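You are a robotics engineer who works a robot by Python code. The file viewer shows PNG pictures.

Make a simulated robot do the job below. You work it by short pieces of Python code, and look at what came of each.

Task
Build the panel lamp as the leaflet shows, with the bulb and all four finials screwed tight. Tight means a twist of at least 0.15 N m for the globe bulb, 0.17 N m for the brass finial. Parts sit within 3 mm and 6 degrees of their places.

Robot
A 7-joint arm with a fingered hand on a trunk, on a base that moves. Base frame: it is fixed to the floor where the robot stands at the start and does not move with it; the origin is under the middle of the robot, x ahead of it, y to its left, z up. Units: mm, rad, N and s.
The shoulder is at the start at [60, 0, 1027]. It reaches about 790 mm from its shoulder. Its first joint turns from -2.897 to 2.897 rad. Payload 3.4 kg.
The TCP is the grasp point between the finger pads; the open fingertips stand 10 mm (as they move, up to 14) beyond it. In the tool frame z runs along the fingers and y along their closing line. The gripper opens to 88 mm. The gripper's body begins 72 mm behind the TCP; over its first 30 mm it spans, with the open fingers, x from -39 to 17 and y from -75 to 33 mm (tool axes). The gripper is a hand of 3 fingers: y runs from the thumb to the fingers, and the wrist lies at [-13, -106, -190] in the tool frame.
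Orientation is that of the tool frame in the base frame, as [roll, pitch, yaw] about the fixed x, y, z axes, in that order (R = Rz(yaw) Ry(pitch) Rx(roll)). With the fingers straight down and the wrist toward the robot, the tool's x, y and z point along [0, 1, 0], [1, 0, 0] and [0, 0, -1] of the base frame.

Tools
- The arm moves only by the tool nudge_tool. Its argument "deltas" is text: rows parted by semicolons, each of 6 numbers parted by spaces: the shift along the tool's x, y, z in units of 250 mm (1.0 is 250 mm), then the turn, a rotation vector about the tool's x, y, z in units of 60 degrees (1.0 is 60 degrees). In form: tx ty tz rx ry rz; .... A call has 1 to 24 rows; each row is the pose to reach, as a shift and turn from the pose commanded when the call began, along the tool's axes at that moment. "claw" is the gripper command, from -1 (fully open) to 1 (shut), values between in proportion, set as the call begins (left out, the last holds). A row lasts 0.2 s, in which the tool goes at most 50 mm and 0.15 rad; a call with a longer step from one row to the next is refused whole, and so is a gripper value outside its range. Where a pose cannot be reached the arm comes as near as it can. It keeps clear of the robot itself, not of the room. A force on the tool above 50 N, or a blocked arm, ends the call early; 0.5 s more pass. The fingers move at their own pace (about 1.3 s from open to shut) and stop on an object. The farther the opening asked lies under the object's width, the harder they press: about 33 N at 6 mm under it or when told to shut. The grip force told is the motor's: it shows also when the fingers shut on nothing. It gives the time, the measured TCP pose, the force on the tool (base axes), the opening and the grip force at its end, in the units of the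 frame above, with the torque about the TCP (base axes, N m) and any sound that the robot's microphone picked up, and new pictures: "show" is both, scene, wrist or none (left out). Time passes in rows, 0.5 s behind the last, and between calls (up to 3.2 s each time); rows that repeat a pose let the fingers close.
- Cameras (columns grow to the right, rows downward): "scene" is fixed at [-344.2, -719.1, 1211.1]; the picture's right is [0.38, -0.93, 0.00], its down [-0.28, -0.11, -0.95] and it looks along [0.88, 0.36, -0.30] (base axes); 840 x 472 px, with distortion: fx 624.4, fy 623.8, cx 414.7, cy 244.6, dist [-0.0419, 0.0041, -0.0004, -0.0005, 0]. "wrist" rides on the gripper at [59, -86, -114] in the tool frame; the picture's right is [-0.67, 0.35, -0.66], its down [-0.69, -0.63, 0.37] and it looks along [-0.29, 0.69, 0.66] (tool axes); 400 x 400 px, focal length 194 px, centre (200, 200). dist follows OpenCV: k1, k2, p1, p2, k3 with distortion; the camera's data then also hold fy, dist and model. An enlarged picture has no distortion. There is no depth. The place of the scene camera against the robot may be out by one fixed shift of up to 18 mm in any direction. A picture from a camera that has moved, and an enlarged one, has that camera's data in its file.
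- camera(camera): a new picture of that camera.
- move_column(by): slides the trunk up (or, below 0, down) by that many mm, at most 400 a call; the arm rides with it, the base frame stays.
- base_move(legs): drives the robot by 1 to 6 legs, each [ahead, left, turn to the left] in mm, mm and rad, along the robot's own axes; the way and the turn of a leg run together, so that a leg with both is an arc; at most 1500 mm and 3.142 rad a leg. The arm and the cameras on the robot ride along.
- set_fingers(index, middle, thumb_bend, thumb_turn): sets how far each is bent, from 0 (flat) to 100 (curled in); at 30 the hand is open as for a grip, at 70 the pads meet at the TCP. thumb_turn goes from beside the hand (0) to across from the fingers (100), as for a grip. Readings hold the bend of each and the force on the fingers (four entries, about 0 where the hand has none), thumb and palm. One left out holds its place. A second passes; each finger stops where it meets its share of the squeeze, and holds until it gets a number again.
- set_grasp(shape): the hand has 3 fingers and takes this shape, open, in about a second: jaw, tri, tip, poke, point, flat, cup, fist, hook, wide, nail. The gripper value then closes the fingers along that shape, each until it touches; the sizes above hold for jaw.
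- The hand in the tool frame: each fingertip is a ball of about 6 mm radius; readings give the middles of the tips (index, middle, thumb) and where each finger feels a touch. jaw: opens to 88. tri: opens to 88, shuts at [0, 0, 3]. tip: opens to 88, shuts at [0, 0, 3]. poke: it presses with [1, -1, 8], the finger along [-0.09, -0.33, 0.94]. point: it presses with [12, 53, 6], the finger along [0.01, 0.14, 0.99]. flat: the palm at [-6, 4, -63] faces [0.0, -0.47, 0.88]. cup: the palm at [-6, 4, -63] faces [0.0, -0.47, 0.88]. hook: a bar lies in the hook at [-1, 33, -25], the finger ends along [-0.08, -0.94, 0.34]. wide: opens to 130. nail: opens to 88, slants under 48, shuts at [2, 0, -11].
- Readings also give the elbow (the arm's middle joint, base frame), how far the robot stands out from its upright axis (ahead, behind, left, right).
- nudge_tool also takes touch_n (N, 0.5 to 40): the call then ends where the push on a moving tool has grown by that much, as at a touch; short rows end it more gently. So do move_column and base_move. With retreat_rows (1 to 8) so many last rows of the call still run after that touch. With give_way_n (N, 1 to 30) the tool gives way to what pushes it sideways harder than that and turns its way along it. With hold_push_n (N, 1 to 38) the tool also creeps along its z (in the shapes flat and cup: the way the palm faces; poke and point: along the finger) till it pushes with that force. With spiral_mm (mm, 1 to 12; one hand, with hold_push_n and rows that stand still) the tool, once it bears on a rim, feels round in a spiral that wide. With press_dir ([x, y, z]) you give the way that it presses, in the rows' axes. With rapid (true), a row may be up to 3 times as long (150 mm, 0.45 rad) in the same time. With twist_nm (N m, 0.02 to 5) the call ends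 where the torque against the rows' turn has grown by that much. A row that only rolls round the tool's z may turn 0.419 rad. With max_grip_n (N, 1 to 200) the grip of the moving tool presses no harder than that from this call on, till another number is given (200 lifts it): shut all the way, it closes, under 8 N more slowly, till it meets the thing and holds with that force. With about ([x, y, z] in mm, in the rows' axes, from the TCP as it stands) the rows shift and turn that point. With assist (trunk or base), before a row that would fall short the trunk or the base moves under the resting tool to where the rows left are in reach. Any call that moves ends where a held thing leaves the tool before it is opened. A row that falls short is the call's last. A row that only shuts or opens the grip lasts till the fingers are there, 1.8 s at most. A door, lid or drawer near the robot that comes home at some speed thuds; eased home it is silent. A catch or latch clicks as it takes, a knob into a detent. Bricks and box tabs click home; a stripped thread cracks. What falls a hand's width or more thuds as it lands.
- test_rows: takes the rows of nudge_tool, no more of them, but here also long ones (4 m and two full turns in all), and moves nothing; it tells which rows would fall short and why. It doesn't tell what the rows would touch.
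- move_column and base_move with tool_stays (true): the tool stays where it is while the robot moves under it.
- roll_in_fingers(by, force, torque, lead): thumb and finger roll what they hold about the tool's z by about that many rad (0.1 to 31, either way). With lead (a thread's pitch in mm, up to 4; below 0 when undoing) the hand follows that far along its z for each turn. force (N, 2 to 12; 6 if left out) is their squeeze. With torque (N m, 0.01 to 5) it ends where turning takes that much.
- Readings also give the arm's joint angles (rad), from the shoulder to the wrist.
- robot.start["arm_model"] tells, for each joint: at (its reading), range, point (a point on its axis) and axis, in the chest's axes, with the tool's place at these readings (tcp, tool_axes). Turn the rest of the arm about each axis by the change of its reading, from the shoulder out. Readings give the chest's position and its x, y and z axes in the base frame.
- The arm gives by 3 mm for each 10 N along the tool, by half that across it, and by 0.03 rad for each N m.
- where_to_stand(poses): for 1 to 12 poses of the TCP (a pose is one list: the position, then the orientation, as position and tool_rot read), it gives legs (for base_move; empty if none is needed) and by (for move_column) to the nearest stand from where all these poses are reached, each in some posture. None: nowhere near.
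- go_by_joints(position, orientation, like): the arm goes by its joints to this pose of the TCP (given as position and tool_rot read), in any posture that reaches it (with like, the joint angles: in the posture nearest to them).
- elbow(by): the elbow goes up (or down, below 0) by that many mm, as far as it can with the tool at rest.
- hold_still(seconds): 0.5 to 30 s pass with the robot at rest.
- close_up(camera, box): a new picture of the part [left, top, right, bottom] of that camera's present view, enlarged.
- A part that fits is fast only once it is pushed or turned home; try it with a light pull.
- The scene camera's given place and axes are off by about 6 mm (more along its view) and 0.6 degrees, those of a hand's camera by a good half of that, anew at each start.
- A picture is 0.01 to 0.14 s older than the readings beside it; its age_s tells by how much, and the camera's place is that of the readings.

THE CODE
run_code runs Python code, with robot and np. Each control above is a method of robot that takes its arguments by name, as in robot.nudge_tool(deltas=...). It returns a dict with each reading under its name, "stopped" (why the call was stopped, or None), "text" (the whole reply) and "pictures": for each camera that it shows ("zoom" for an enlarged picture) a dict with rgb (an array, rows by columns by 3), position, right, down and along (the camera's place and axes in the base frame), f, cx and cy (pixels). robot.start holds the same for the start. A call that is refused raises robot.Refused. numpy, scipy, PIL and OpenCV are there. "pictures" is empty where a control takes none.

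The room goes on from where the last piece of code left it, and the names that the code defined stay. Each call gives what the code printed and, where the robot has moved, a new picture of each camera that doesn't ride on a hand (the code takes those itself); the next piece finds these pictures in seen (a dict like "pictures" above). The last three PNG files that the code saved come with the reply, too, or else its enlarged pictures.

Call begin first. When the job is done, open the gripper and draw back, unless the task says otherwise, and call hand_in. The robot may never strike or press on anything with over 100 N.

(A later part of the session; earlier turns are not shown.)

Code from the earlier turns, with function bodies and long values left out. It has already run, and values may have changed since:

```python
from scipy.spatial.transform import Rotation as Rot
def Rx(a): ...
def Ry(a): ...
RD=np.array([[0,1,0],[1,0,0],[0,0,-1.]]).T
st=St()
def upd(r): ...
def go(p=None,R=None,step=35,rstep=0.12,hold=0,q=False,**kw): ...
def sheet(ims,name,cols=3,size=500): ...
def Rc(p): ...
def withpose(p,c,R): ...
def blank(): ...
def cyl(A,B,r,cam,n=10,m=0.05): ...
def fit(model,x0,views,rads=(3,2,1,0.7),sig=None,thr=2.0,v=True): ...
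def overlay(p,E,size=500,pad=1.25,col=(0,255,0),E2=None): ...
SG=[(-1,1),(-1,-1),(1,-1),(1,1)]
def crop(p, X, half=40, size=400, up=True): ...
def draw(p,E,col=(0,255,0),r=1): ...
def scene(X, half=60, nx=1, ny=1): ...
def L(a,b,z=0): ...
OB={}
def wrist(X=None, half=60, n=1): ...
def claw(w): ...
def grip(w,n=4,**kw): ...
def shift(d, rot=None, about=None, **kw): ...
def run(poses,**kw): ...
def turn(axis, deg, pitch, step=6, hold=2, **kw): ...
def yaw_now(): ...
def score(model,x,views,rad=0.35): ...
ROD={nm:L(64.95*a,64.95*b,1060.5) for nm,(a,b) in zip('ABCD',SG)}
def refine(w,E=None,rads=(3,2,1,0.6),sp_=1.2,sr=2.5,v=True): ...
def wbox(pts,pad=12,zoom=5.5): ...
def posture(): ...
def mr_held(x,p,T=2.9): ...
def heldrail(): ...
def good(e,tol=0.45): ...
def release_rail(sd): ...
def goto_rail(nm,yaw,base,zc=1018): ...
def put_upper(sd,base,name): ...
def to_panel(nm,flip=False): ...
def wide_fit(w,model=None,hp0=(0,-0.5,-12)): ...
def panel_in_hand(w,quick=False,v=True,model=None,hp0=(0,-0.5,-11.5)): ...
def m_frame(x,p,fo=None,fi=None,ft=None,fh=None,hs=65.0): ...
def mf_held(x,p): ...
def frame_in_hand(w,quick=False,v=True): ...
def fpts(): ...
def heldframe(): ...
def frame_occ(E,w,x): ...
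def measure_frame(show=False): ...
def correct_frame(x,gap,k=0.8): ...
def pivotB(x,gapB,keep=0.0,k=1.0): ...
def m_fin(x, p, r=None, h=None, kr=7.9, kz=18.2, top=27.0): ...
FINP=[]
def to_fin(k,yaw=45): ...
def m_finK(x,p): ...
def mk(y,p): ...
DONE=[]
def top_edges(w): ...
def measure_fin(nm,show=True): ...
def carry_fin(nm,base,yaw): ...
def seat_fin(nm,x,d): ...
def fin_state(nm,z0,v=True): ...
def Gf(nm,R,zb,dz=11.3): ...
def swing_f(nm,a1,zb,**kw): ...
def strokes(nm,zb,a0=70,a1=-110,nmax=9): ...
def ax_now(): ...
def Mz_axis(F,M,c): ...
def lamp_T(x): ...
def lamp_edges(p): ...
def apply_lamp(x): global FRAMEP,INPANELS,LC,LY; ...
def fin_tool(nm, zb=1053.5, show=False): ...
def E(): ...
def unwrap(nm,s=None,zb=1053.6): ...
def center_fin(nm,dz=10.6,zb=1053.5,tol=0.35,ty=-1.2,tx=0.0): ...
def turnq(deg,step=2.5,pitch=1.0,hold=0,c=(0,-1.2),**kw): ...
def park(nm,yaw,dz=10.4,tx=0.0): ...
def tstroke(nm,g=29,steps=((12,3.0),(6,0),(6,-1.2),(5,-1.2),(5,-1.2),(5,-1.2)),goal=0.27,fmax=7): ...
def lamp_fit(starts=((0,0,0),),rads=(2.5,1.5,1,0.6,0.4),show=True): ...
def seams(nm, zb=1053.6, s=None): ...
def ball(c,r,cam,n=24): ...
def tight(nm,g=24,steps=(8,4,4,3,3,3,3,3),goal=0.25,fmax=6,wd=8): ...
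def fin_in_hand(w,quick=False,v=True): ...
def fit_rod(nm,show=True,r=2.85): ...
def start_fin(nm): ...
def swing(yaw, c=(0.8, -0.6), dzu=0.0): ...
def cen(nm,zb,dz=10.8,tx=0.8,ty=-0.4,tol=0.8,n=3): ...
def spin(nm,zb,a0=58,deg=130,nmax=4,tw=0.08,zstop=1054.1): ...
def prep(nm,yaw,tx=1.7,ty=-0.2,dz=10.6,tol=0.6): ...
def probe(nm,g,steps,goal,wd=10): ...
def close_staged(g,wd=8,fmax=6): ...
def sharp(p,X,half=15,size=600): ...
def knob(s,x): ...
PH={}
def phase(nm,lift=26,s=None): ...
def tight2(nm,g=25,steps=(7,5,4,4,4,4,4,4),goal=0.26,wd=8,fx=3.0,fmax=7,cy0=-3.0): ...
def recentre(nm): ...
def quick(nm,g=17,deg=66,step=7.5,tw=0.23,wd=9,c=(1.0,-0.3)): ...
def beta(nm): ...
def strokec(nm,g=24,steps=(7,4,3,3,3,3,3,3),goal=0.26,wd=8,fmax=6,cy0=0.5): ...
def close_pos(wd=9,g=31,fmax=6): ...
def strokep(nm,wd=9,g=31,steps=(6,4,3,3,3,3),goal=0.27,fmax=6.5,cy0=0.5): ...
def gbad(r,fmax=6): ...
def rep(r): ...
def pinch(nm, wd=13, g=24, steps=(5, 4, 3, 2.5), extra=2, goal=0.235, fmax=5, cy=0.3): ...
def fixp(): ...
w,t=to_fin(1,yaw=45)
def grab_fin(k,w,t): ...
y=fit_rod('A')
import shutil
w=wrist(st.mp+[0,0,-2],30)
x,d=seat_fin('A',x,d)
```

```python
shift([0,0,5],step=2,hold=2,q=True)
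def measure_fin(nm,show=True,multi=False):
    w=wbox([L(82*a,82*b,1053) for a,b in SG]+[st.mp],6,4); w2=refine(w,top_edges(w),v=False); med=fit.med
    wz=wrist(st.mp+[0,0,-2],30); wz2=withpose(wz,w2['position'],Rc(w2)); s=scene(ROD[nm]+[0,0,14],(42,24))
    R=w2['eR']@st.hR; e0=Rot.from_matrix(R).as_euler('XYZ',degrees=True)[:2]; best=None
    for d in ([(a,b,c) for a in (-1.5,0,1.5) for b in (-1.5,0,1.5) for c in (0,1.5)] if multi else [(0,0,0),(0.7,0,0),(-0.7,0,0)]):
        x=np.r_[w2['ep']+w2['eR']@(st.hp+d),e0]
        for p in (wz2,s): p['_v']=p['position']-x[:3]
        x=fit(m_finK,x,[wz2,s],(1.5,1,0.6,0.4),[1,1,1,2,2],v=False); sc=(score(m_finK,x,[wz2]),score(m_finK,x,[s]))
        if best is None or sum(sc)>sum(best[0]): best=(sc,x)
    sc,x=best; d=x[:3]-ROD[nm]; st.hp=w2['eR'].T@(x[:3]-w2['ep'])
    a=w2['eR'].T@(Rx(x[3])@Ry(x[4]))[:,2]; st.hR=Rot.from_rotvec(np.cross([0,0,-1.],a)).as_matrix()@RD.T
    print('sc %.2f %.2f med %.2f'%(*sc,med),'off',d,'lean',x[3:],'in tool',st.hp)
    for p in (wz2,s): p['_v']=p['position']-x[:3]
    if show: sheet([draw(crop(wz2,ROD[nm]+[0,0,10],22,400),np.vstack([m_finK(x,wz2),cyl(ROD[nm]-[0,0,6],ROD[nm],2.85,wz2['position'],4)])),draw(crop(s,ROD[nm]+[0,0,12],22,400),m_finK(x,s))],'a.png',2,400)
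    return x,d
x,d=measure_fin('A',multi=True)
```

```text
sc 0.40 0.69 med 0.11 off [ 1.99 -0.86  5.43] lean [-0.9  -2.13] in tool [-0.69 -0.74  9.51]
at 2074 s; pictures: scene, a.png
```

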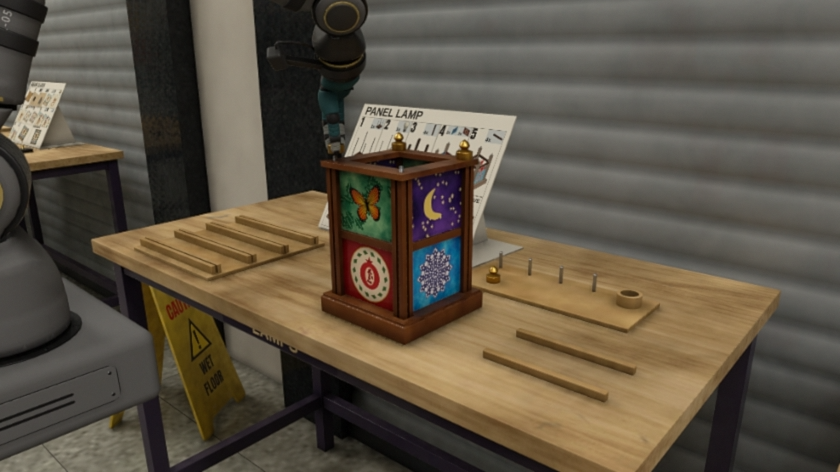

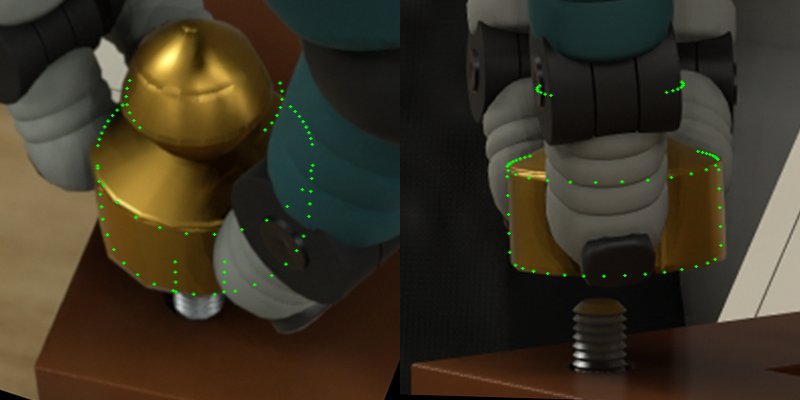

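```python
def measure_fin(nm,show=True,multi=False):
    w=wbox([L(82*a,82*b,1053) for a,b in SG]+[st.mp],6,4); w2=refine(w,top_edges(w),v=False); med=fit.med
    wz=wrist(st.mp+[0,0,-2],30); wz2=withpose(wz,w2['position'],Rc(w2)); s=scene(ROD[nm]+[0,0,14],(42,24))
    R=w2['eR']@st.hR; e0=Rot.from_matrix(R).as_euler('XYZ',degrees=True)[:2]; best=None; rng=np.random.default_rng(0)
    for i in range(60 if multi else 6):
        k=0 if i==0 else (1 if multi else 0.4)
        x=np.r_[w2['ep']+w2['eR']@st.hp,e0]+k*rng.normal(size=5)*[.9,.9,.6,3,3]
        for p in (wz2,s): p['_v']=p['position']-x[:3]
        x=fit(m_finK,x,[wz2,s],(1.2,0.8,0.6,0.4),[1.5,1.5,1.5,4,4],v=False); sc=(score(m_finK,x,[wz2]),score(m_finK,x,[s]))
        if best is None or sum(sc)>sum(best[0]): best=(sc,x)
    sc,x=best; d=x[:3]-ROD[nm]; st.hp=w2['eR'].T@(x[:3]-w2['ep'])
    a=w2['eR'].T@(Rx(x[3])@Ry(x[4]))[:,2]; st.hR=Rot.from_rotvec(np.cross([0,0,-1.],a)).as_matrix()@RD.T
    print('sc %.2f %.2f med %.2f'%(*sc,med),'off',d,'lean',x[3:],'in tool',st.hp)
    for p in (wz2,s): p['_v']=p['position']-x[:3]
    if show: sheet([draw(crop(wz2,ROD[nm]+[0,0,10],22,400),np.vstack([m_finK(x,wz2),cyl(ROD[nm]-[0,0,6],ROD[nm],2.85,wz2['position'],4)])),draw(crop(s,ROD[nm]+[0,0,12],22,400),m_finK(x,s))],'a.png',2,400)
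    return x,d
x,d=measure_fin('A',multi=True)
```

```text
sc 0.50 0.69 med 0.10 off [ 2.24 -1.4   4.66] lean [-4.12  1.46] in tool [-1.25 -0.84 10.27]
at 2074 s; pictures: a.png
```

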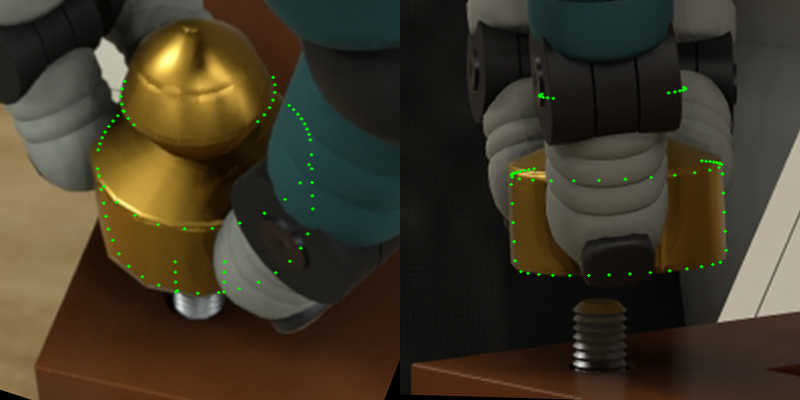

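```python
R=Rx(x[3])@Ry(x[4]); dR=Rot.from_rotvec(-Rot.from_matrix(R).as_rotvec()*0.8).as_matrix()
shift([-d[0],-d[1],9-d[2]],dR,x[:3],step=3,hold=1,q=True)
r=turn(st.p+st.R@st.hp,62,0,6,2)
x,d=measure_fin('A',multi=True)
```

```text
t 2078.0 p [429.1, -269.2, 1078.7] yaw -32.0 z [0.084, -0.024, -0.996] F [-0.6, -1.1, -0.5] M [0.01, -0.02, 0.0] w 16.1 g 12.3 stop None
sc 0.50 0.71 med 0.15 off [-0.38  0.94  9.54] lean [-0.92 -2.48] in tool [-0.5  -1.7   9.02]
at 2078 s; pictures: scene, a.png
```

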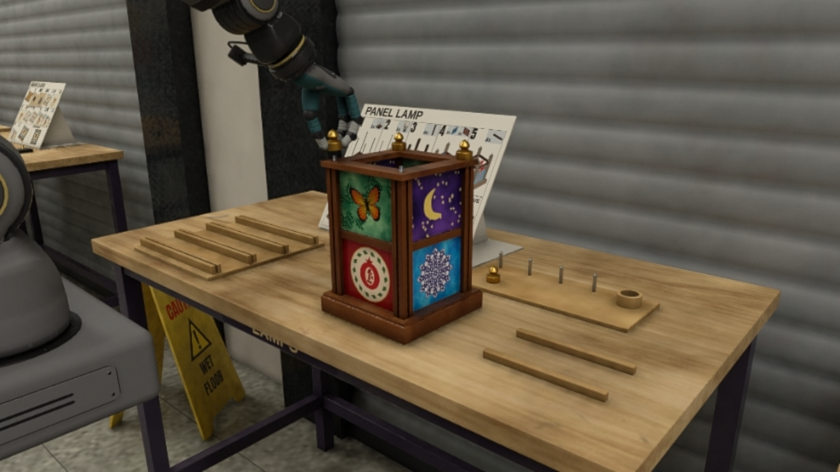

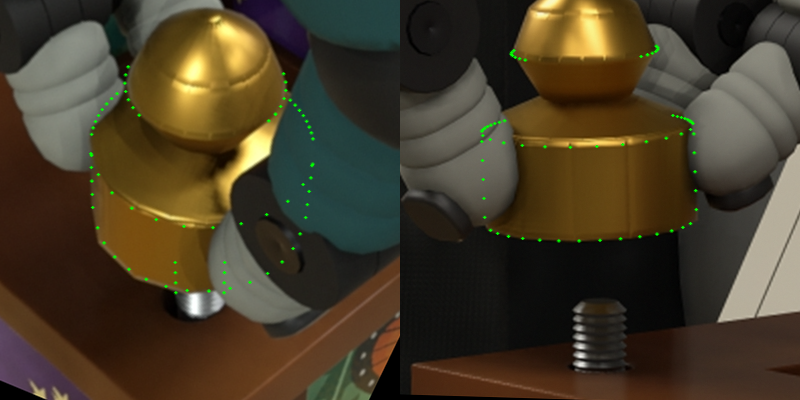

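```python
x,d=seat_fin('A',x,d)
```

```text
sc 0.52 0.67 med 0.16 off [0.79 1.39 3.75] lean [ 0.84 -1.07] in tool [-0.13 -1.94  8.99]
sc 0.51 0.67 med 0.16 off [-0.13 -0.26  2.36] lean [ 0.2  -0.42] in tool [-0.16 -1.88  8.95]
t 2082.4 p [430.3, -271.3, 1067.3] yaw -32.0 z [0.041, -0.022, -0.999] F [-0.1, 0.3, 0.6] M [0.0, 0.01, 0.01] w 16.1 g 11.8 stop stopped in row 13: the force on the tool changed by as much as was asked; the commanded pose now lies on the row's line, as far along as the tool got
[-0.09, 0.63, 0.89] [-0.02, 0.03, 0.01] None
sc 0.50 0.69 med 0.14 off [ 0.22  0.54 -3.05] lean [ 0.5  -0.13] in tool [-0.07 -1.92  8.86]
at 2083 s; pictures: scene, a.png
```

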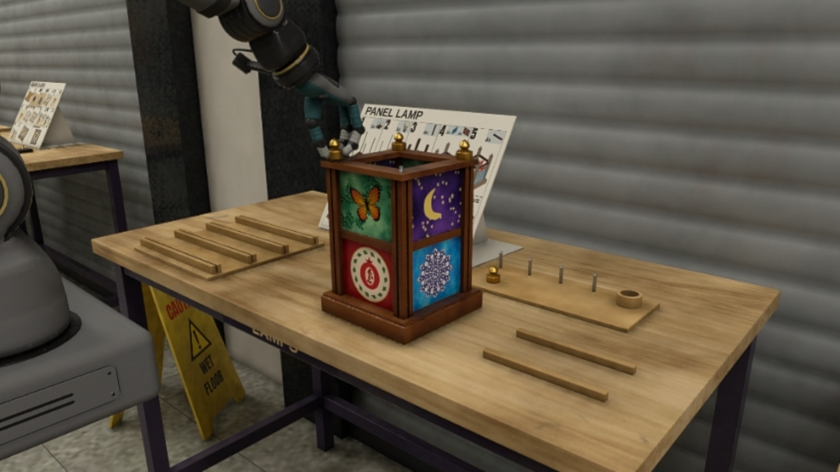

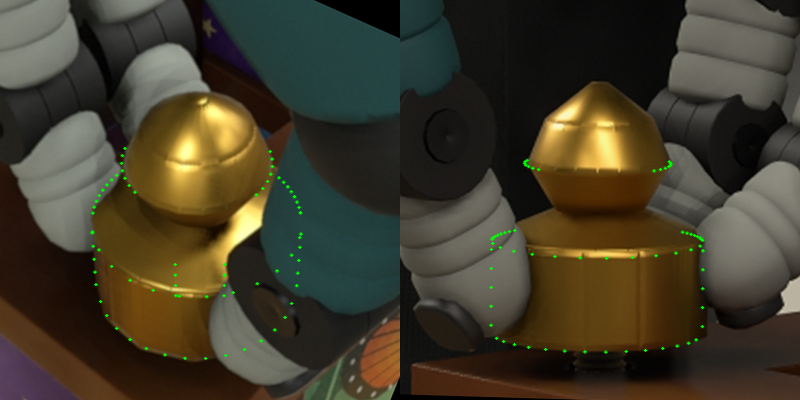

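```python
def start_fin(nm,deg=30):
    a=st.p+st.R@st.hp; F=np.array(st.last['mean force'] if st.last.get('mean force') else st.last['force']); d=np.r_[F[:2]*0.15,-0.4]
    shift(d,step=1,q=True); a=a+d
    for k in range(2):
        r=turn(a,deg,1.0,5,2,twist_nm=0.1); print('   ',r['mean force'],r.get('sound'))
        if r['stopped'] or np.hypot(*r['force'][:2])>5: break
    grip(34,3); x1,s=fin_state(nm,1057.3)
    x=x1.copy(); x=fit(m_finK,x,[s],(1,0.6,0.4),[.5,.5,1,3,3],v=False); print('lean',x[3:])
    sheet([draw(crop(s,ROD[nm]+[0,0,5],22,450),m_finK(x,s))],'a.png',1,450); return x1[2]
zb=start_fin('A')
st.off=np.zeros(3)
if 1056.5<zb<1058.2:
    res,zb=spin('A',zb,nmax=3); print(res)
```

```text
t 2085.3 p [430.4, -271.7, 1067.2] yaw -62.0 z [0.027, -0.037, -0.999] F [0.9, -0.6, 0.4] M [0.05, 0.0, 0.06] w 16.1 g 11.8 stop None
    [0.4, -0.05, 0.41] None
t 2087.1 p [429.7, -272.5, 1066.9] yaw -92.1 z [-0.004, -0.045, -0.999] F [2.2, -1.6, 0.0] M [-0.02, 0.01, 0.01] w 16.0 g 12.4 stop None
    [1.86, -1.41, 0.83] None
t 2088.9 p [428.5, -272.0, 1064.8] yaw -92.1 z [-0.003, -0.044, -0.999] F [0.6, -0.3, 0.6] M [-0.04, 0.03, -0.01] w 32.7 g 0.2 stop None
   ff [0.0, 0.1, 0.0, 0.1, 0.0, 0.1] tips [[7.5, 23.4, 3.5], [-7.8, 22.9, 3.8], [0.0, -24.1, 2.1]] bend [54.0, 55.0, 55.0, 100.0]
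finial A bottom z 1057.27 off [-0.03  0.07] score 0.68
lean [ 0.53 -0.61]
t [ 0.5 -0.6 10.7] [([0.5, -1.4, -0.4], 0.0), ([2.4, -0.6, -0.4], 0.03), ([1.7, -1.8, 0.0], 0.01)] yaw -72 z 1056.94 [-0.02  0.03] 
t [ 0.9 -0.6 10.3] [([2.7, -1.8, -0.9], -0.01), ([3.6, -1.2, -0.4], 0.05), ([-0.7, -1.7, 0.1], 0.03)] yaw -72 z 1056.62 [0.01 0.01] 
t [ 0.2 -0.4 11.1] [([0.3, -1.1, 0.1], 0.03), ([1.2, -1.7, -1.0], 0.01), ([2.6, -2.2, 0.4], 0.03)] yaw -72 z 1056.29 [-0.01  0.01] 
more
at 2138 s; pictures: scene, a.png
```

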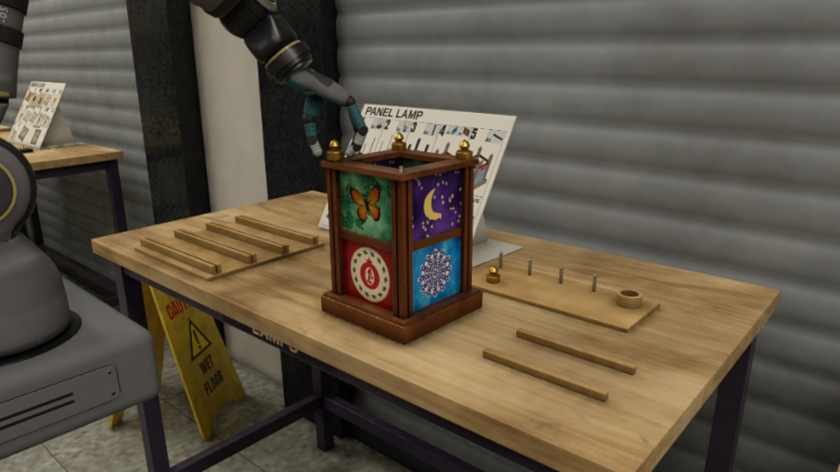

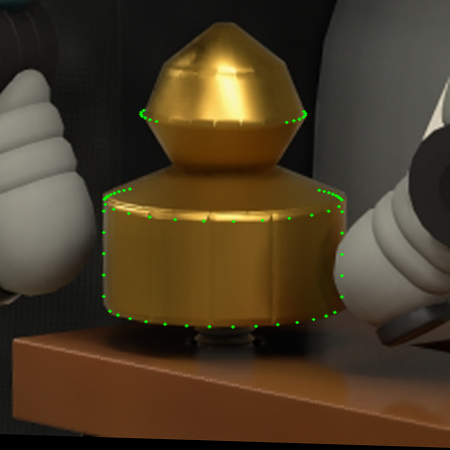

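```python
res,zb=spin('A',zb,nmax=7,zstop=1053.0); print(res); blank()
```

```text
t [ 0.1 -0.5 11.3] [([2.3, 0.1, -1.0], 0.01), ([3.4, -1.2, 0.0], 0.07), ([3.4, -1.8, -0.2], 0.0)] yaw -72 z 1055.91 [-0.03  0.05] 
t [ 0.8 -0.4 11.5] [([0.3, -3.4, -0.5], 0.05), ([-1.5, -0.6, -7.8], -0.02), ([-0.5, -1.4, -7.7], 0.01)] yaw -72 z 1055.54 [-0.03  0.08] 
t [ 0.4 -0.7 11.5] [([2.8, 2.2, -0.5], 0.03), ([4.5, 2.1, -0.5], -0.02), ([1.7, 1.1, -0.4], -0.01)] yaw -72 z 1055.27 [-0.03  0.04] 
t [ 1.1 -0.7 10.2] [([0.0, -0.1, -0.6], 0.03), ([2.6, 0.2, -0.7], -0.02), ([2.8, 0.3, -0.1], -0.01)] yaw -72 z 1054.93 [-0. -0.] 
t [ 0.9 -0.6 10.2] [([2.4, 2.1, -0.1], -0.01), ([2.3, 2.8, -0.8], 0.01), ([2.2, -1.6, -0.5], 0.02)] yaw -72 z 1055.41 [-0.02  0.02] 
t [ 1.1  0.1 11.6] [([2.9, 1.6, -6.1], 0.01), ([3.7, -1.6, -6.2], 0.0), ([4.5, 0.7, -8.4], 0.02)] yaw -72 z 1055.06 [-0.02  0.02] 
t [-0.  -0.7 10.9] [([2.1, 1.1, 0.5], 0.05), ([3.2, 0.4, -0.4], 0.01), ([2.4, -2.4, -0.3], 0.04)] yaw -72 z 1054.70 [-0.03  0.05] 
more
at 2249 s; pictures: scene, z.png
```

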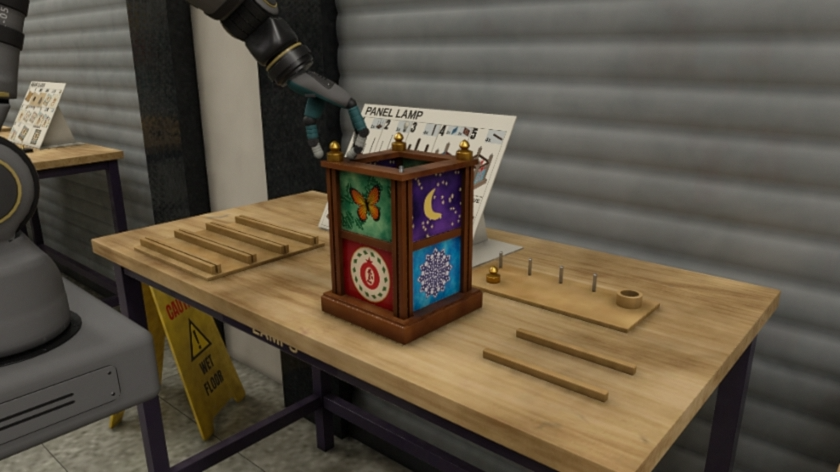

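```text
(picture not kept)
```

```python
def probe(nm,g=12,steps=[10]*11,goal=0.085,wd=11):
    ms=[]; y0=yaw_now(); st.p0=st.mp.copy()
    for w_,g_ in ((16,7),(wd,g)): r=run([(st.p,st.R)]*2,claw=claw(w_),max_grip_n=g_)
    for dg in steps:
        r=turnq(dg,step=4,c=(0.9,-0.4)); m=[r['moment'][2]]
        if m[0]>goal-0.025 and not gbad(r,5): r=upd(robot.hold_still(seconds=0.5)); m.append(r['moment'][2])
        ms.append((round(y0-yaw_now()),round(float(np.mean(m)),3),np.round(st.R.T@r['force'],1).tolist()))
        if gbad(r,5) or (len(m)>1 and np.mean(m)>=goal): break
    r=run([(st.p,st.R)]*2,claw=claw(34)); return ms
UW=[]; phase('A')
yaw=PH['A'][0]+30; prep('A',yaw,tx=0.9,ty=-0.4,dz=10.6,tol=0.7)
for m in probe('A'): print(m)
phase('A')
```

```text
A corners 13.6 knob 8.1 [  -0.05    0.06 1053.69] 
finial in tool [ 0.97 -0.42 10.59]
(10, 0.02, [1.2, -1.0, 0.5])
(20, 0.01, [2.9, -0.6, -0.4])
(30, 0.05, [2.0, -0.3, -0.7])
(40, 0.03, [2.3, -1.8, 0.5])
(50, 0.02, [1.5, -1.4, 0.0])
(60, 0.03, [2.1, -2.2, 0.3])
(70, 0.02, [2.9, -0.7, 0.2])
(80, 0.03, [2.7, -0.1, 0.0])
(90, 0.0, [3.5, -1.9, 0.2])
(100, -0.01, [2.4, -0.9, 0.3])
(110, 0.04, [3.8, -1.5, 0.4])
A corners 0.6 knob 12.9 [   0.01   -0.02 1053.61] turned cw by 13.0 (misfit 0.2), -17.0 (misfit 5.8)
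at 2273 s; pictures: scene, a.png
```

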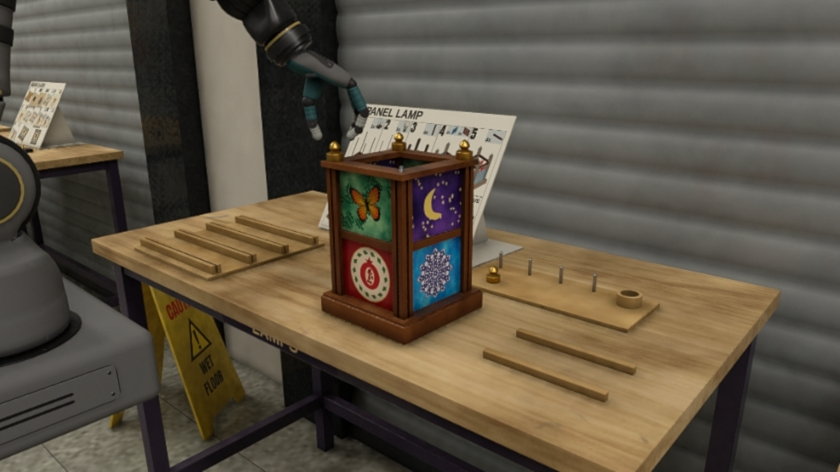

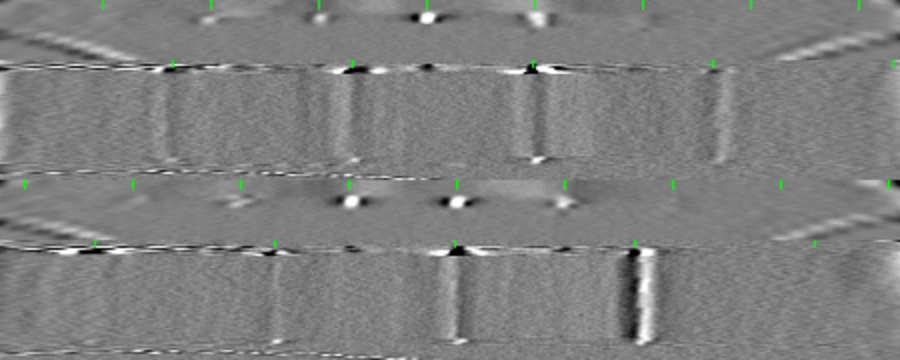

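```python
yaw=PH['A'][0]+30; prep('A',yaw,tx=1.1,ty=-0.3,dz=10.6,tol=0.7)
for m in probe('A',steps=[8]*12): print(m)
phase('A')
```

```text
finial in tool [ 0.9  -0.63 10.9 ]
(8, 0.05, [1.6, -1.4, 0.4])
(16, 0.04, [1.5, -1.9, 0.4])
(24, 0.02, [0.1, -2.6, -0.4])
(32, 0.04, [1.1, -1.4, -0.7])
(40, 0.045, [0.9, -1.1, 0.1])
(48, 0.06, [1.9, -2.5, -0.3])
(56, 0.07, [1.7, -2.3, 0.4])
(64, 0.105, [1.4, -0.3, 0.3])
A corners 11.6 knob 17.9 [  -0.04    0.05 1053.56] turned cw by 49.0 (misfit 0.0), -11.0 (misfit 6.0)
at 2296 s; pictures: scene, a.png
```

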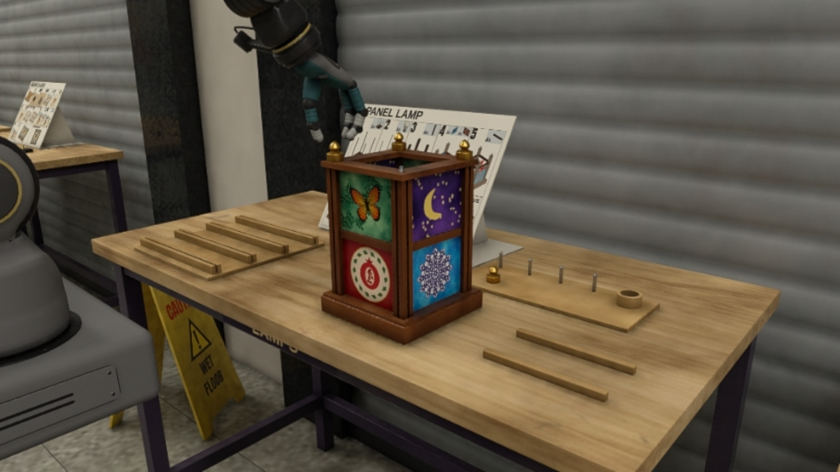

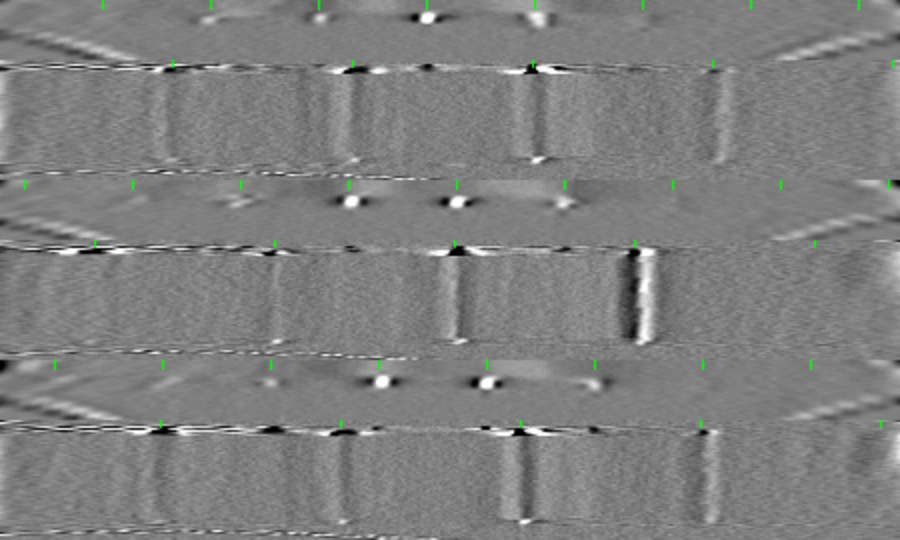

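```python
def pinch(nm,wd=12,g=23,steps=(6,3,2.5,2,2,2,2,2,2),goal=0.225,fmax=4.5,cy=0.3,drop=0.075):
    ms=[]; y0=yaw_now(); st.p0=st.mp.copy(); log=[]
    for w_,g_ in [(wd+7,8),(wd+3.5,16),(wd,g)]:
        r=run([(st.p,st.R)]*3,claw=claw(w_),max_grip_n=g_)
        if gbad(r,4): break
    rep(r)
    if not gbad(r,4):
        for i,dg in enumerate(steps):
            r=turnq(dg,step=3,c=(0.9,cy)); m=r['moment'][2]; rep(r)
            ms.append((round(y0-yaw_now(),1),m)); pk=max(q[1] for q in ms)
            if gbad(r,fmax) or m>=goal or (pk>0.13 and m<pk-drop) or abs((st.R.T@(st.mp-st.p0))[0])>2.8: break
    r=run([(st.p,st.R)]*2,claw=claw(34)); return ms
shift([0,0,22],step=8,q=True); r=upd(robot.set_grasp(shape='tip')); run([(st.p,st.R)]*5,claw=claw(34),max_grip_n=8)
print(beta('A')); yaw=PH['A'][0]+30; prep('A',yaw,tx=0.9,ty=0.2,dz=10.0,tol=0.5)
print(pinch('A')); phase('A')
```

```text
(np.float64(71.6302177788047), np.float64(0.25))
finial in tool [ 0.78 -0.07  9.5 ]
   t 2310.0 yaw 41.6 Ft [ 0.6  0.4 -0.9] Mz 0.04 w 17.7 g 22.7 ff [21.1, 0.0, 20.1] tips [[-0.8, 13.3], [-0.2, -14.1]] dp [-0.4  0.9  1.9]  
   t 2310.9 yaw 35.6 Ft [2.  2.9 0.2] Mz 0.07 w 17.5 g 22.9 ff [22.2, 0.1, 20.1] tips [[0.8, 14.5], [-2.0, -14.8]] dp [0.3 0.7 1.7]  
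   t 2311.4 yaw 32.6 Ft [ 1.5  1.3 -1. ] Mz 0.11 w 17.5 g 22.5 ff [22.7, 0.1, 20.6] tips [[0.8, 14.5], [-0.8, -13.8]] dp [0.2 0.6 1.9]  
   t 2311.8 yaw 30.1 Ft [1.2 1.6 0.1] Mz 0.13 w 17.2 g 23.2 ff [22.9, 0.0, 20.7] tips [[0.8, 14.5], [-0.8, -13.8]] dp [0.1 0.5 1.8]  
   t 2312.5 yaw 28.1 Ft [ 1.1  2.8 -0.7] Mz 0.11 w 17.2 g 22.8 ff [23.0, 0.1, 20.7] tips [[0.8, 14.5], [-0.8, -13.8]] dp [0.3 0.6 1.9]  
   t 2312.9 yaw 26.1 Ft [0.7 2.1 0.3] Mz 0.13 w 17.2 g 22.6 ff [23.0, 0.1, 20.9] tips [[0.8, 14.5], [-0.8, -13.8]] dp [0.3 0.6 1.9]  
   t 2313.6 yaw 24.1 Ft [-0.7  1.6 -0.2] Mz 0.14 w 16.8 g 22.6 ff [22.6, 0.1, 20.9] tips [[0.8, 14.5], [0.1, -13.7]] dp [-0.1  0.5  1.8]  
   t 2314.0 yaw 22.1 Ft [0.6 0.6 0.3] Mz 0.13 w 16.8 g 23.5 ff [22.3, 0.1, 21.9] tips [[0.8, 14.5], [0.1, -13.7]] dp [-0.4  0.7  1.8]  
   t 2314.6 yaw 20.1 Ft [0.1 2.2 1.6] Mz 0.13 w 16.7 g 23.4 ff [22.7, 0.0, 21.4] tips [[0.8, 14.5], [0.1, -13.7]] dp [-0.1  0.5  1.6]  
   t 2315.1 yaw 18.1 Ft [-1.2  0.   0.1] Mz 0.13 w 16.7 g 23.4 ff [22.0, 0.1, 22.5] tips [[0.8, 14.5], [0.1, -13.7]] dp [0.1 0.7 1.7]  
[(np.float64(6.0), 0.07), (np.float64(9.0), 0.11), (np.float64(11.5), 0.13), (np.float64(13.5), 0.11), (np.float64(15.5), 0.13), (np.float64(17.5), 0.14), (np.float64(19.5), 0.13), (np.float64(21.5), 0.13), (np.float64(23.5), 0.13)]
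A corners 23.4 knob 16.9 [  -0.     -0.02 1053.55] turned cw by 18.3 (misfit 0.8), -11.7 (misfit 5.2)
at 2319 s; pictures: scene, a.png
```

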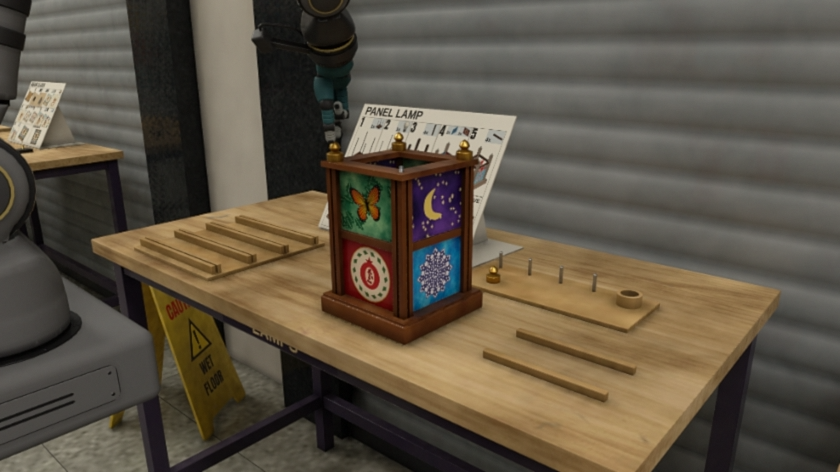

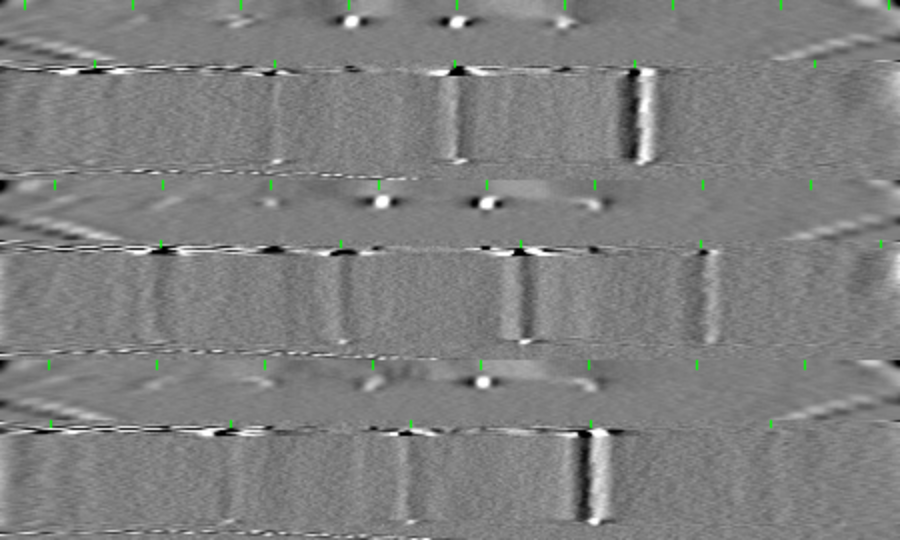

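```python
def pstroke(nm,lo=25,**kw):
    yaw=lo+(PH[nm][0]-lo)%30; prep(nm,yaw,tx=0.9,ty=0.2,dz=10.0,tol=0.5)
    ms=pinch(nm,**kw); print([(float(a),b) for a,b in ms]); phase(nm); return ms
ms=pstroke('A')
```

```text
finial in tool [0.84 0.7  9.82]
   t 2326.7 yaw 53.4 Ft [ 2.   1.  -0.3] Mz 0.11 w 18.2 g 22.9 ff [22.2, 0.0, 20.6] tips [[1.2, 14.3], [-1.2, -16.2]] dp [-0.1  1.   1. ]  
   t 2327.6 yaw 47.4 Ft [ 3.6  1.1 -0.7] Mz 0.13 w 18.4 g 23.3 ff [22.9, 0.0, 20.8] tips [[0.8, 15.3], [-0.7, -14.3]] dp [-0.7  1.   0.9]  
   t 2328.1 yaw 44.4 Ft [1.9 0.8 0.2] Mz 0.13 w 18.4 g 23.3 ff [22.0, 0.0, 20.8] tips [[0.8, 15.3], [0.0, -13.8]] dp [-1.   0.   1.6]  
   t 2328.9 yaw 41.9 Ft [ 5.4  0.9 -0.5] Mz 0.1 w 18.2 g 22.5 ff [19.8, 0.0, 18.3] tips [[2.0, 14.2], [3.8, -14.9]] dp [0.5 1.1 2.5]  
[(6.0, 0.13), (9.0, 0.13), (11.5, 0.1)]
A corners 10.6 knob 5.4 [  -0.05    0.08 1053.5 ] turned cw by 12.7 (misfit 1.2), 42.7 (misfit 4.8)
at 2332 s; pictures: scene, a.png
```

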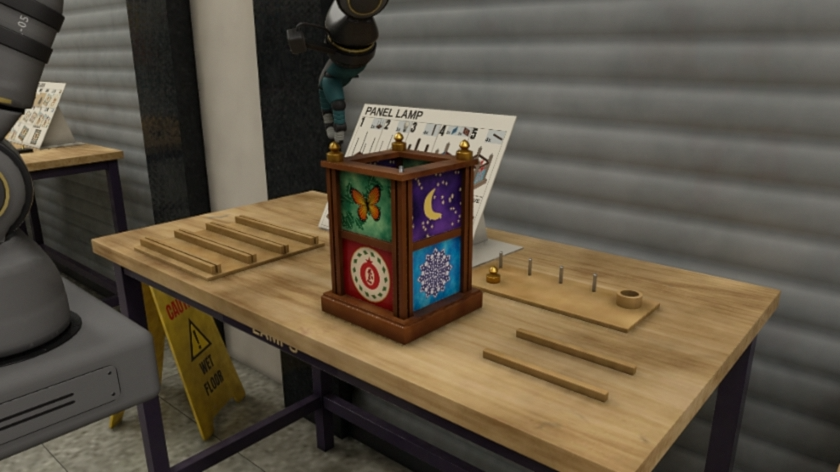

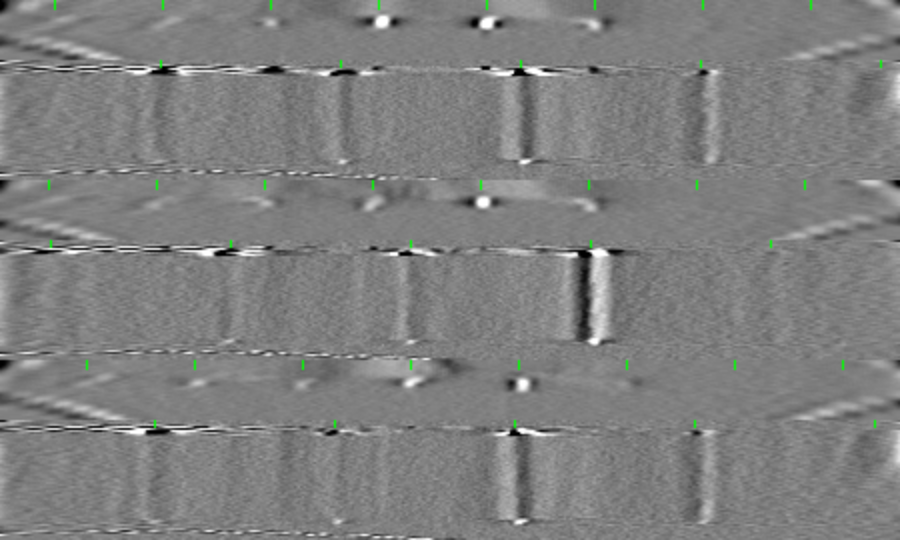

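```python
def pstroke(nm,lo=12,rel=64,**kw):
    yaw=lo+(beta(nm)[0]+rel-lo)%45; print('beta %.1f (%.1f) yaw %.1f'%(*beta(nm),yaw)); prep(nm,yaw,tx=0.9,ty=0.2,dz=10.0,tol=0.5)
    ms=pinch(nm,**kw); print([(float(a),b) for a,b in ms]); phase(nm); return ms
ms=pstroke('A',steps=(6,4,3,2,2,2,2,2,2))
```

```text
beta 40.6 (0.8) yaw 14.6
finial in tool [ 0.32  0.96 10.58]
   t 2343.2 yaw 14.6 Ft [ 0.7  0.7 -0.2] Mz 0.01 w 17.2 g 23.0 ff [20.8, 0.1, 20.1] tips [[0.5, 14.2], [0.4, -14.5]] dp [-0.6  1.5  2.4]  
   t 2344.2 yaw 8.6 Ft [ 2.1 -0.8  0.1] Mz 0.08 w 16.7 g 23.1 ff [21.3, 0.1, 21.2] tips [[0.5, 14.2], [-0.8, -15.2]] dp [-0.1  1.6  2.4]  
   t 2345.0 yaw 4.6 Ft [ 2.8  1.8 -0.1] Mz 0.11 w 16.6 g 23.2 ff [22.7, 0.0, 21.1] tips [[0.5, 14.2], [-2.5, -15.0]] dp [0.1 1.5 2.4]  
   t 2345.7 yaw 1.6 Ft [2.4 1.6 0.6] Mz 0.2 w 16.7 g 23.3 ff [23.4, 0.1, 21.5] tips [[0.5, 14.2], [-2.5, -15.0]] dp [0.3 1.5 2.3]  
   t 2346.3 yaw -0.4 Ft [2.2 1.9 0.1] Mz 0.16 w 16.6 g 23.1 ff [23.8, 0.0, 22.5] tips [[0.5, 14.2], [-0.8, -15.4]] dp [0.1 1.4 2.4]  
   t 2347.0 yaw -2.4 Ft [ 1.9  1.1 -0.4] Mz 0.16 w 16.6 g 23.2 ff [23.8, 0.0, 22.6] tips [[0.5, 14.2], [0.0, -14.8]] dp [-0.3  1.5  2.4]  
   t 2347.8 yaw -4.4 Ft [-0.9  0.5  0.3] Mz 0.18 w 16.5 g 23.3 ff [22.9, 0.0, 23.0] tips [[0.5, 14.2], [0.0, -14.8]] dp [-0.3  1.5  2.3]  
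   t 2348.3 yaw -6.4 Ft [1.2 1.1 0.1] Mz 0.23 w 16.5 g 23.7 ff [23.5, 0.1, 22.8] tips [[0.5, 14.2], [0.0, -14.8]] dp [-0.4  1.6  2.2]  
[(6.0, 0.08), (10.0, 0.11), (13.0, 0.2), (15.0, 0.16), (17.0, 0.16), (19.0, 0.18), (21.0, 0.23)]
A corners 28.6 knob 11.4 [   0.02   -0.06 1053.49] turned cw by 12.0 (misfit 0.0), -18.0 (misfit 6.0)
at 2352 s; pictures: scene, a.png
```

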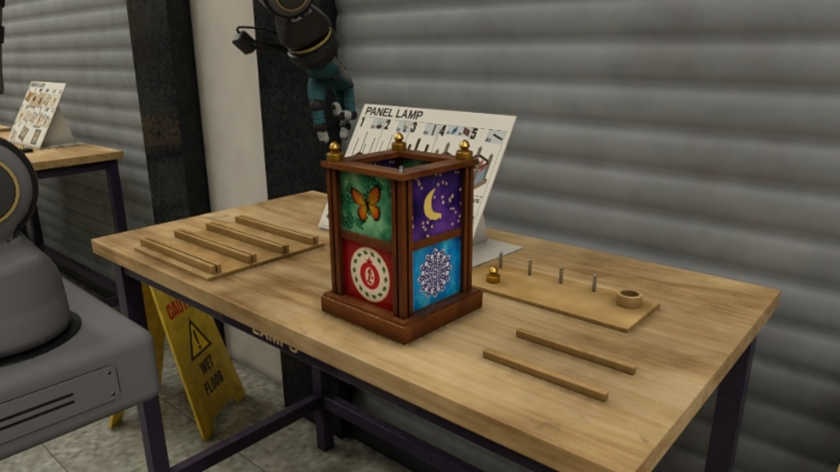

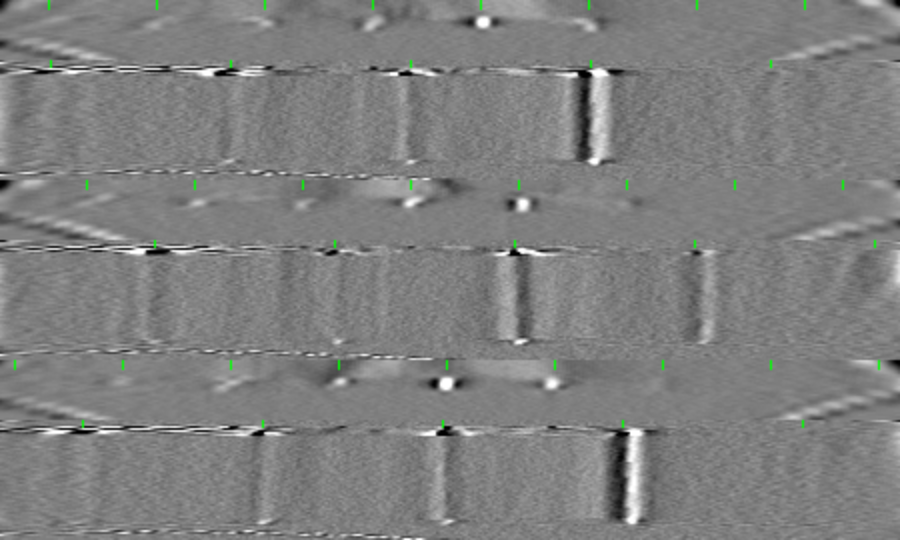

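```python
ms=pstroke('A',steps=(6,4,3,2,2,2,2,2,2),goal=0.28,drop=0.09)
```

```text
beta 28.6 (0.8) yaw 47.6
finial in tool [1.28 0.47 9.48]
   t 2361.6 yaw 47.6 Ft [-0.1  1.8  0.3] Mz 0.01 w 17.3 g 22.6 ff [22.1, 0.0, 20.9] tips [[0.9, 13.4], [-0.6, -13.9]] dp [-1.   0.1  1.3]  
   t 2362.6 yaw 41.6 Ft [-0.1  2.3  0.1] Mz 0.05 w 14.8 g 19.5 ff [20.6, 0.0, 18.7] tips [[2.6, 12.0], [-0.9, -12.1]] dp [-1.3  1.  -0.4]  
   t 2363.6 yaw 37.6 Ft [2.7 1.1 0.1] Mz 0.06 w 11.5 g 1.9 ff [5.2, 0.1, 3.6] tips [[1.0, 11.1], [-1.4, -13.0]] dp [ 1.   0.7 -0.4]  
   t 2364.4 yaw 34.6 Ft [ 1.2 -0.1 -0.3] Mz 0.01 w 12.7 g 2.1 ff [3.7, 0.1, 2.8] tips [[-0.3, 11.8], [-1.1, -13.6]] dp [ 1.   0.8 -0.5]  
   t 2365.2 yaw 32.6 Ft [ 2.   2.1 -1.1] Mz 0.03 w 12.8 g 3.8 ff [7.4, 0.1, 6.0] tips [[1.2, 11.0], [-1.1, -13.0]] dp [ 1.   0.6 -0.4]  
   t 2366.0 yaw 30.6 Ft [-1.4  0.9  0.3] Mz 0.0 w 11.6 g 1.1 ff [2.9, 0.1, 1.3] tips [[-0.2, 13.1], [-0.2, -12.8]] dp [-1.   1.4  0.8]  
   t 2366.8 yaw 28.6 Ft [-9.   2.1 -0.1] Mz -0.02 w 13.5 g 5.2 ff [0.3, 0.1, 0.3] tips [[-0.5, 11.8], [-0.8, -14.9]] dp [-2.7 -0.5 -0.8]  
[(6.0, 0.05), (10.0, 0.06), (13.0, 0.01), (15.0, 0.03), (17.0, 0.0), (19.0, -0.02)]
A corners 28.9 knob 11.4 [  -0.23    0.36 1053.4 ] turned cw by -0.3 (misfit 0.2), 59.7 (misfit 5.8)
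at 2371 s; pictures: scene, a.png
```

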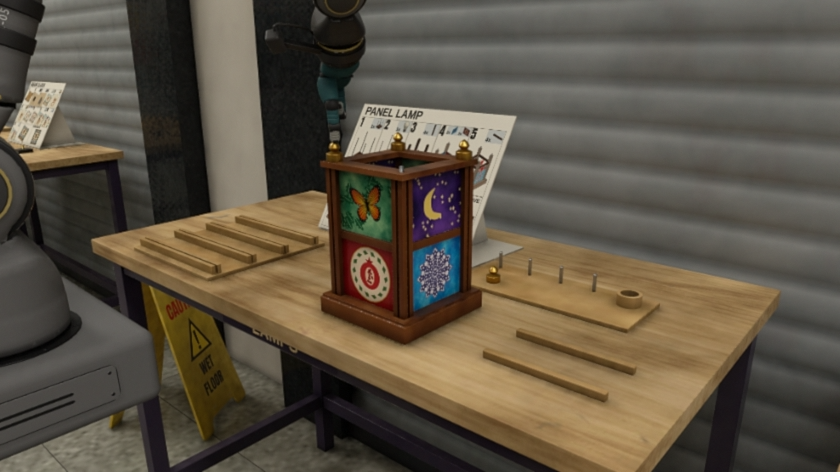

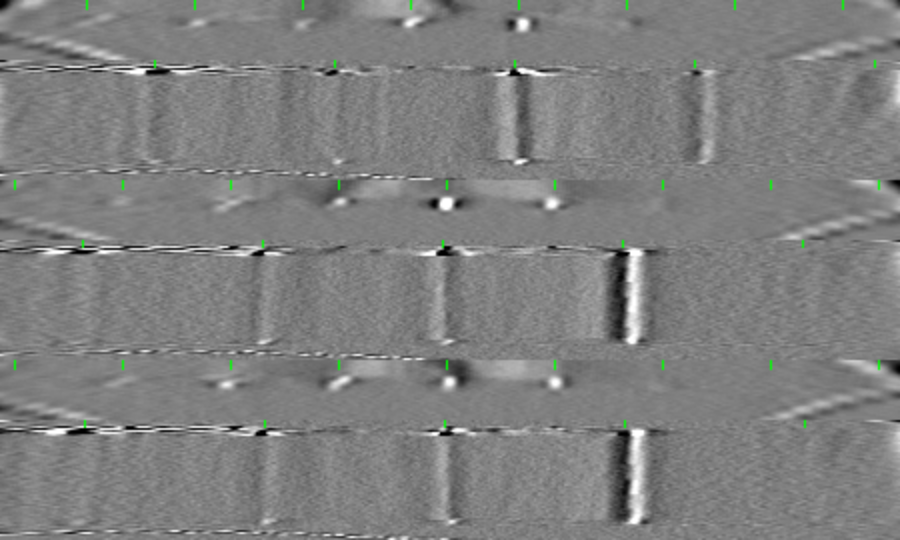

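```python
def pinch(nm,wd=12,g=23,steps=(6,4,3,2,2,2,2,2,2),goal=0.27,fmax=4.5,cy=0.3,drop=0.09):
    ms=[]; y0=yaw_now(); st.p0=st.mp.copy()
    for w_,g_ in [(wd+7,8),(wd+3.5,16),(wd,g)]:
        r=run([(st.p,st.R)]*3,claw=claw(w_),max_grip_n=g_)
        if gbad(r,4): break
    rep(r)
    if not gbad(r,4):
        for i,dg in enumerate(steps):
            r=turnq(dg,step=3,c=(0.9,cy)); m=r['moment'][2]; rep(r)
            ms.append((round(y0-yaw_now(),1),m)); pk=max(q[1] for q in ms); av=np.mean([q[1] for q in ms[-3:]])
            if gbad(r,fmax) or m>=goal or (len(ms)>=3 and av>=goal-0.035) or (pk>0.13 and m<pk-drop) or abs((st.R.T@(st.mp-st.p0))[0])>2.8 or r['grip_width']<15 or r['gripper_force']<15: break
    r=run([(st.p,st.R)]*2,claw=claw(34)); return ms
def pstroke(nm,lo=-25,rel=63,**kw):
    yaw=lo+(beta(nm)[0]+rel-lo)%90; print('beta %.1f (%.1f) yaw %.1f'%(*beta(nm),yaw)); prep(nm,yaw,tx=0.9,ty=0.2,dz=10.3,tol=0.5)
    ms=pinch(nm,**kw); print([(float(a),b) for a,b in ms]); phase(nm); return ms
if 'A' not in DONE: DONE.append('A')
shift([0,0,15],step=8,q=True); x=lamp_fit([(0,0,0),(0,0.5,0)],show=False); apply_lamp(x); phase('A',0)
ms=pstroke('A')
```

```text
[-0.54  0.14  0.44] score 0.75 med 0.08
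[-0.53  0.15  0.44] score 0.75 med 0.08
A corners 0.9 knob 12.4 [  -0.04    0.07 1053.58] turned cw by -2.0 (misfit 1.0), 58.0 (misfit 5.0)
beta 30.9 (0.5) yaw 3.9
finial in tool [ 1.29  0.11 10.17]
   t 2381.5 yaw 3.9 Ft [3.5 0.3 0.2] Mz 0.06 w 15.3 g 19.1 ff [19.7, 0.1, 19.0] tips [[-0.1, 13.9], [0.3, -15.0]] dp [ 0.1  0.7 -0.4]  
   t 2382.5 yaw -2.1 Ft [ 1.7 -0.6  0.3] Mz 0.02 w 15.3 g 17.0 ff [16.9, 0.0, 17.4] tips [[2.3, 13.7], [-0.8, -14.5]] dp [-0.1  0.6 -0.4]  
   t 2383.5 yaw -6.1 Ft [ 3.6  2.6 -0.1] Mz 0.19 w 14.8 g 16.3 ff [21.0, 0.0, 18.1] tips [[0.6, 14.4], [-0.8, -14.5]] dp [ 0.2  0.5 -0.6]  
[(6.0, 0.02), (10.0, 0.19)]
A corners 0.7 knob 12.2 [  -0.04    0.07 1053.59] turned cw by 0.3 (misfit 0.0), -29.7 (misfit 6.0)
at 2388 s; pictures: scene, a.png
```

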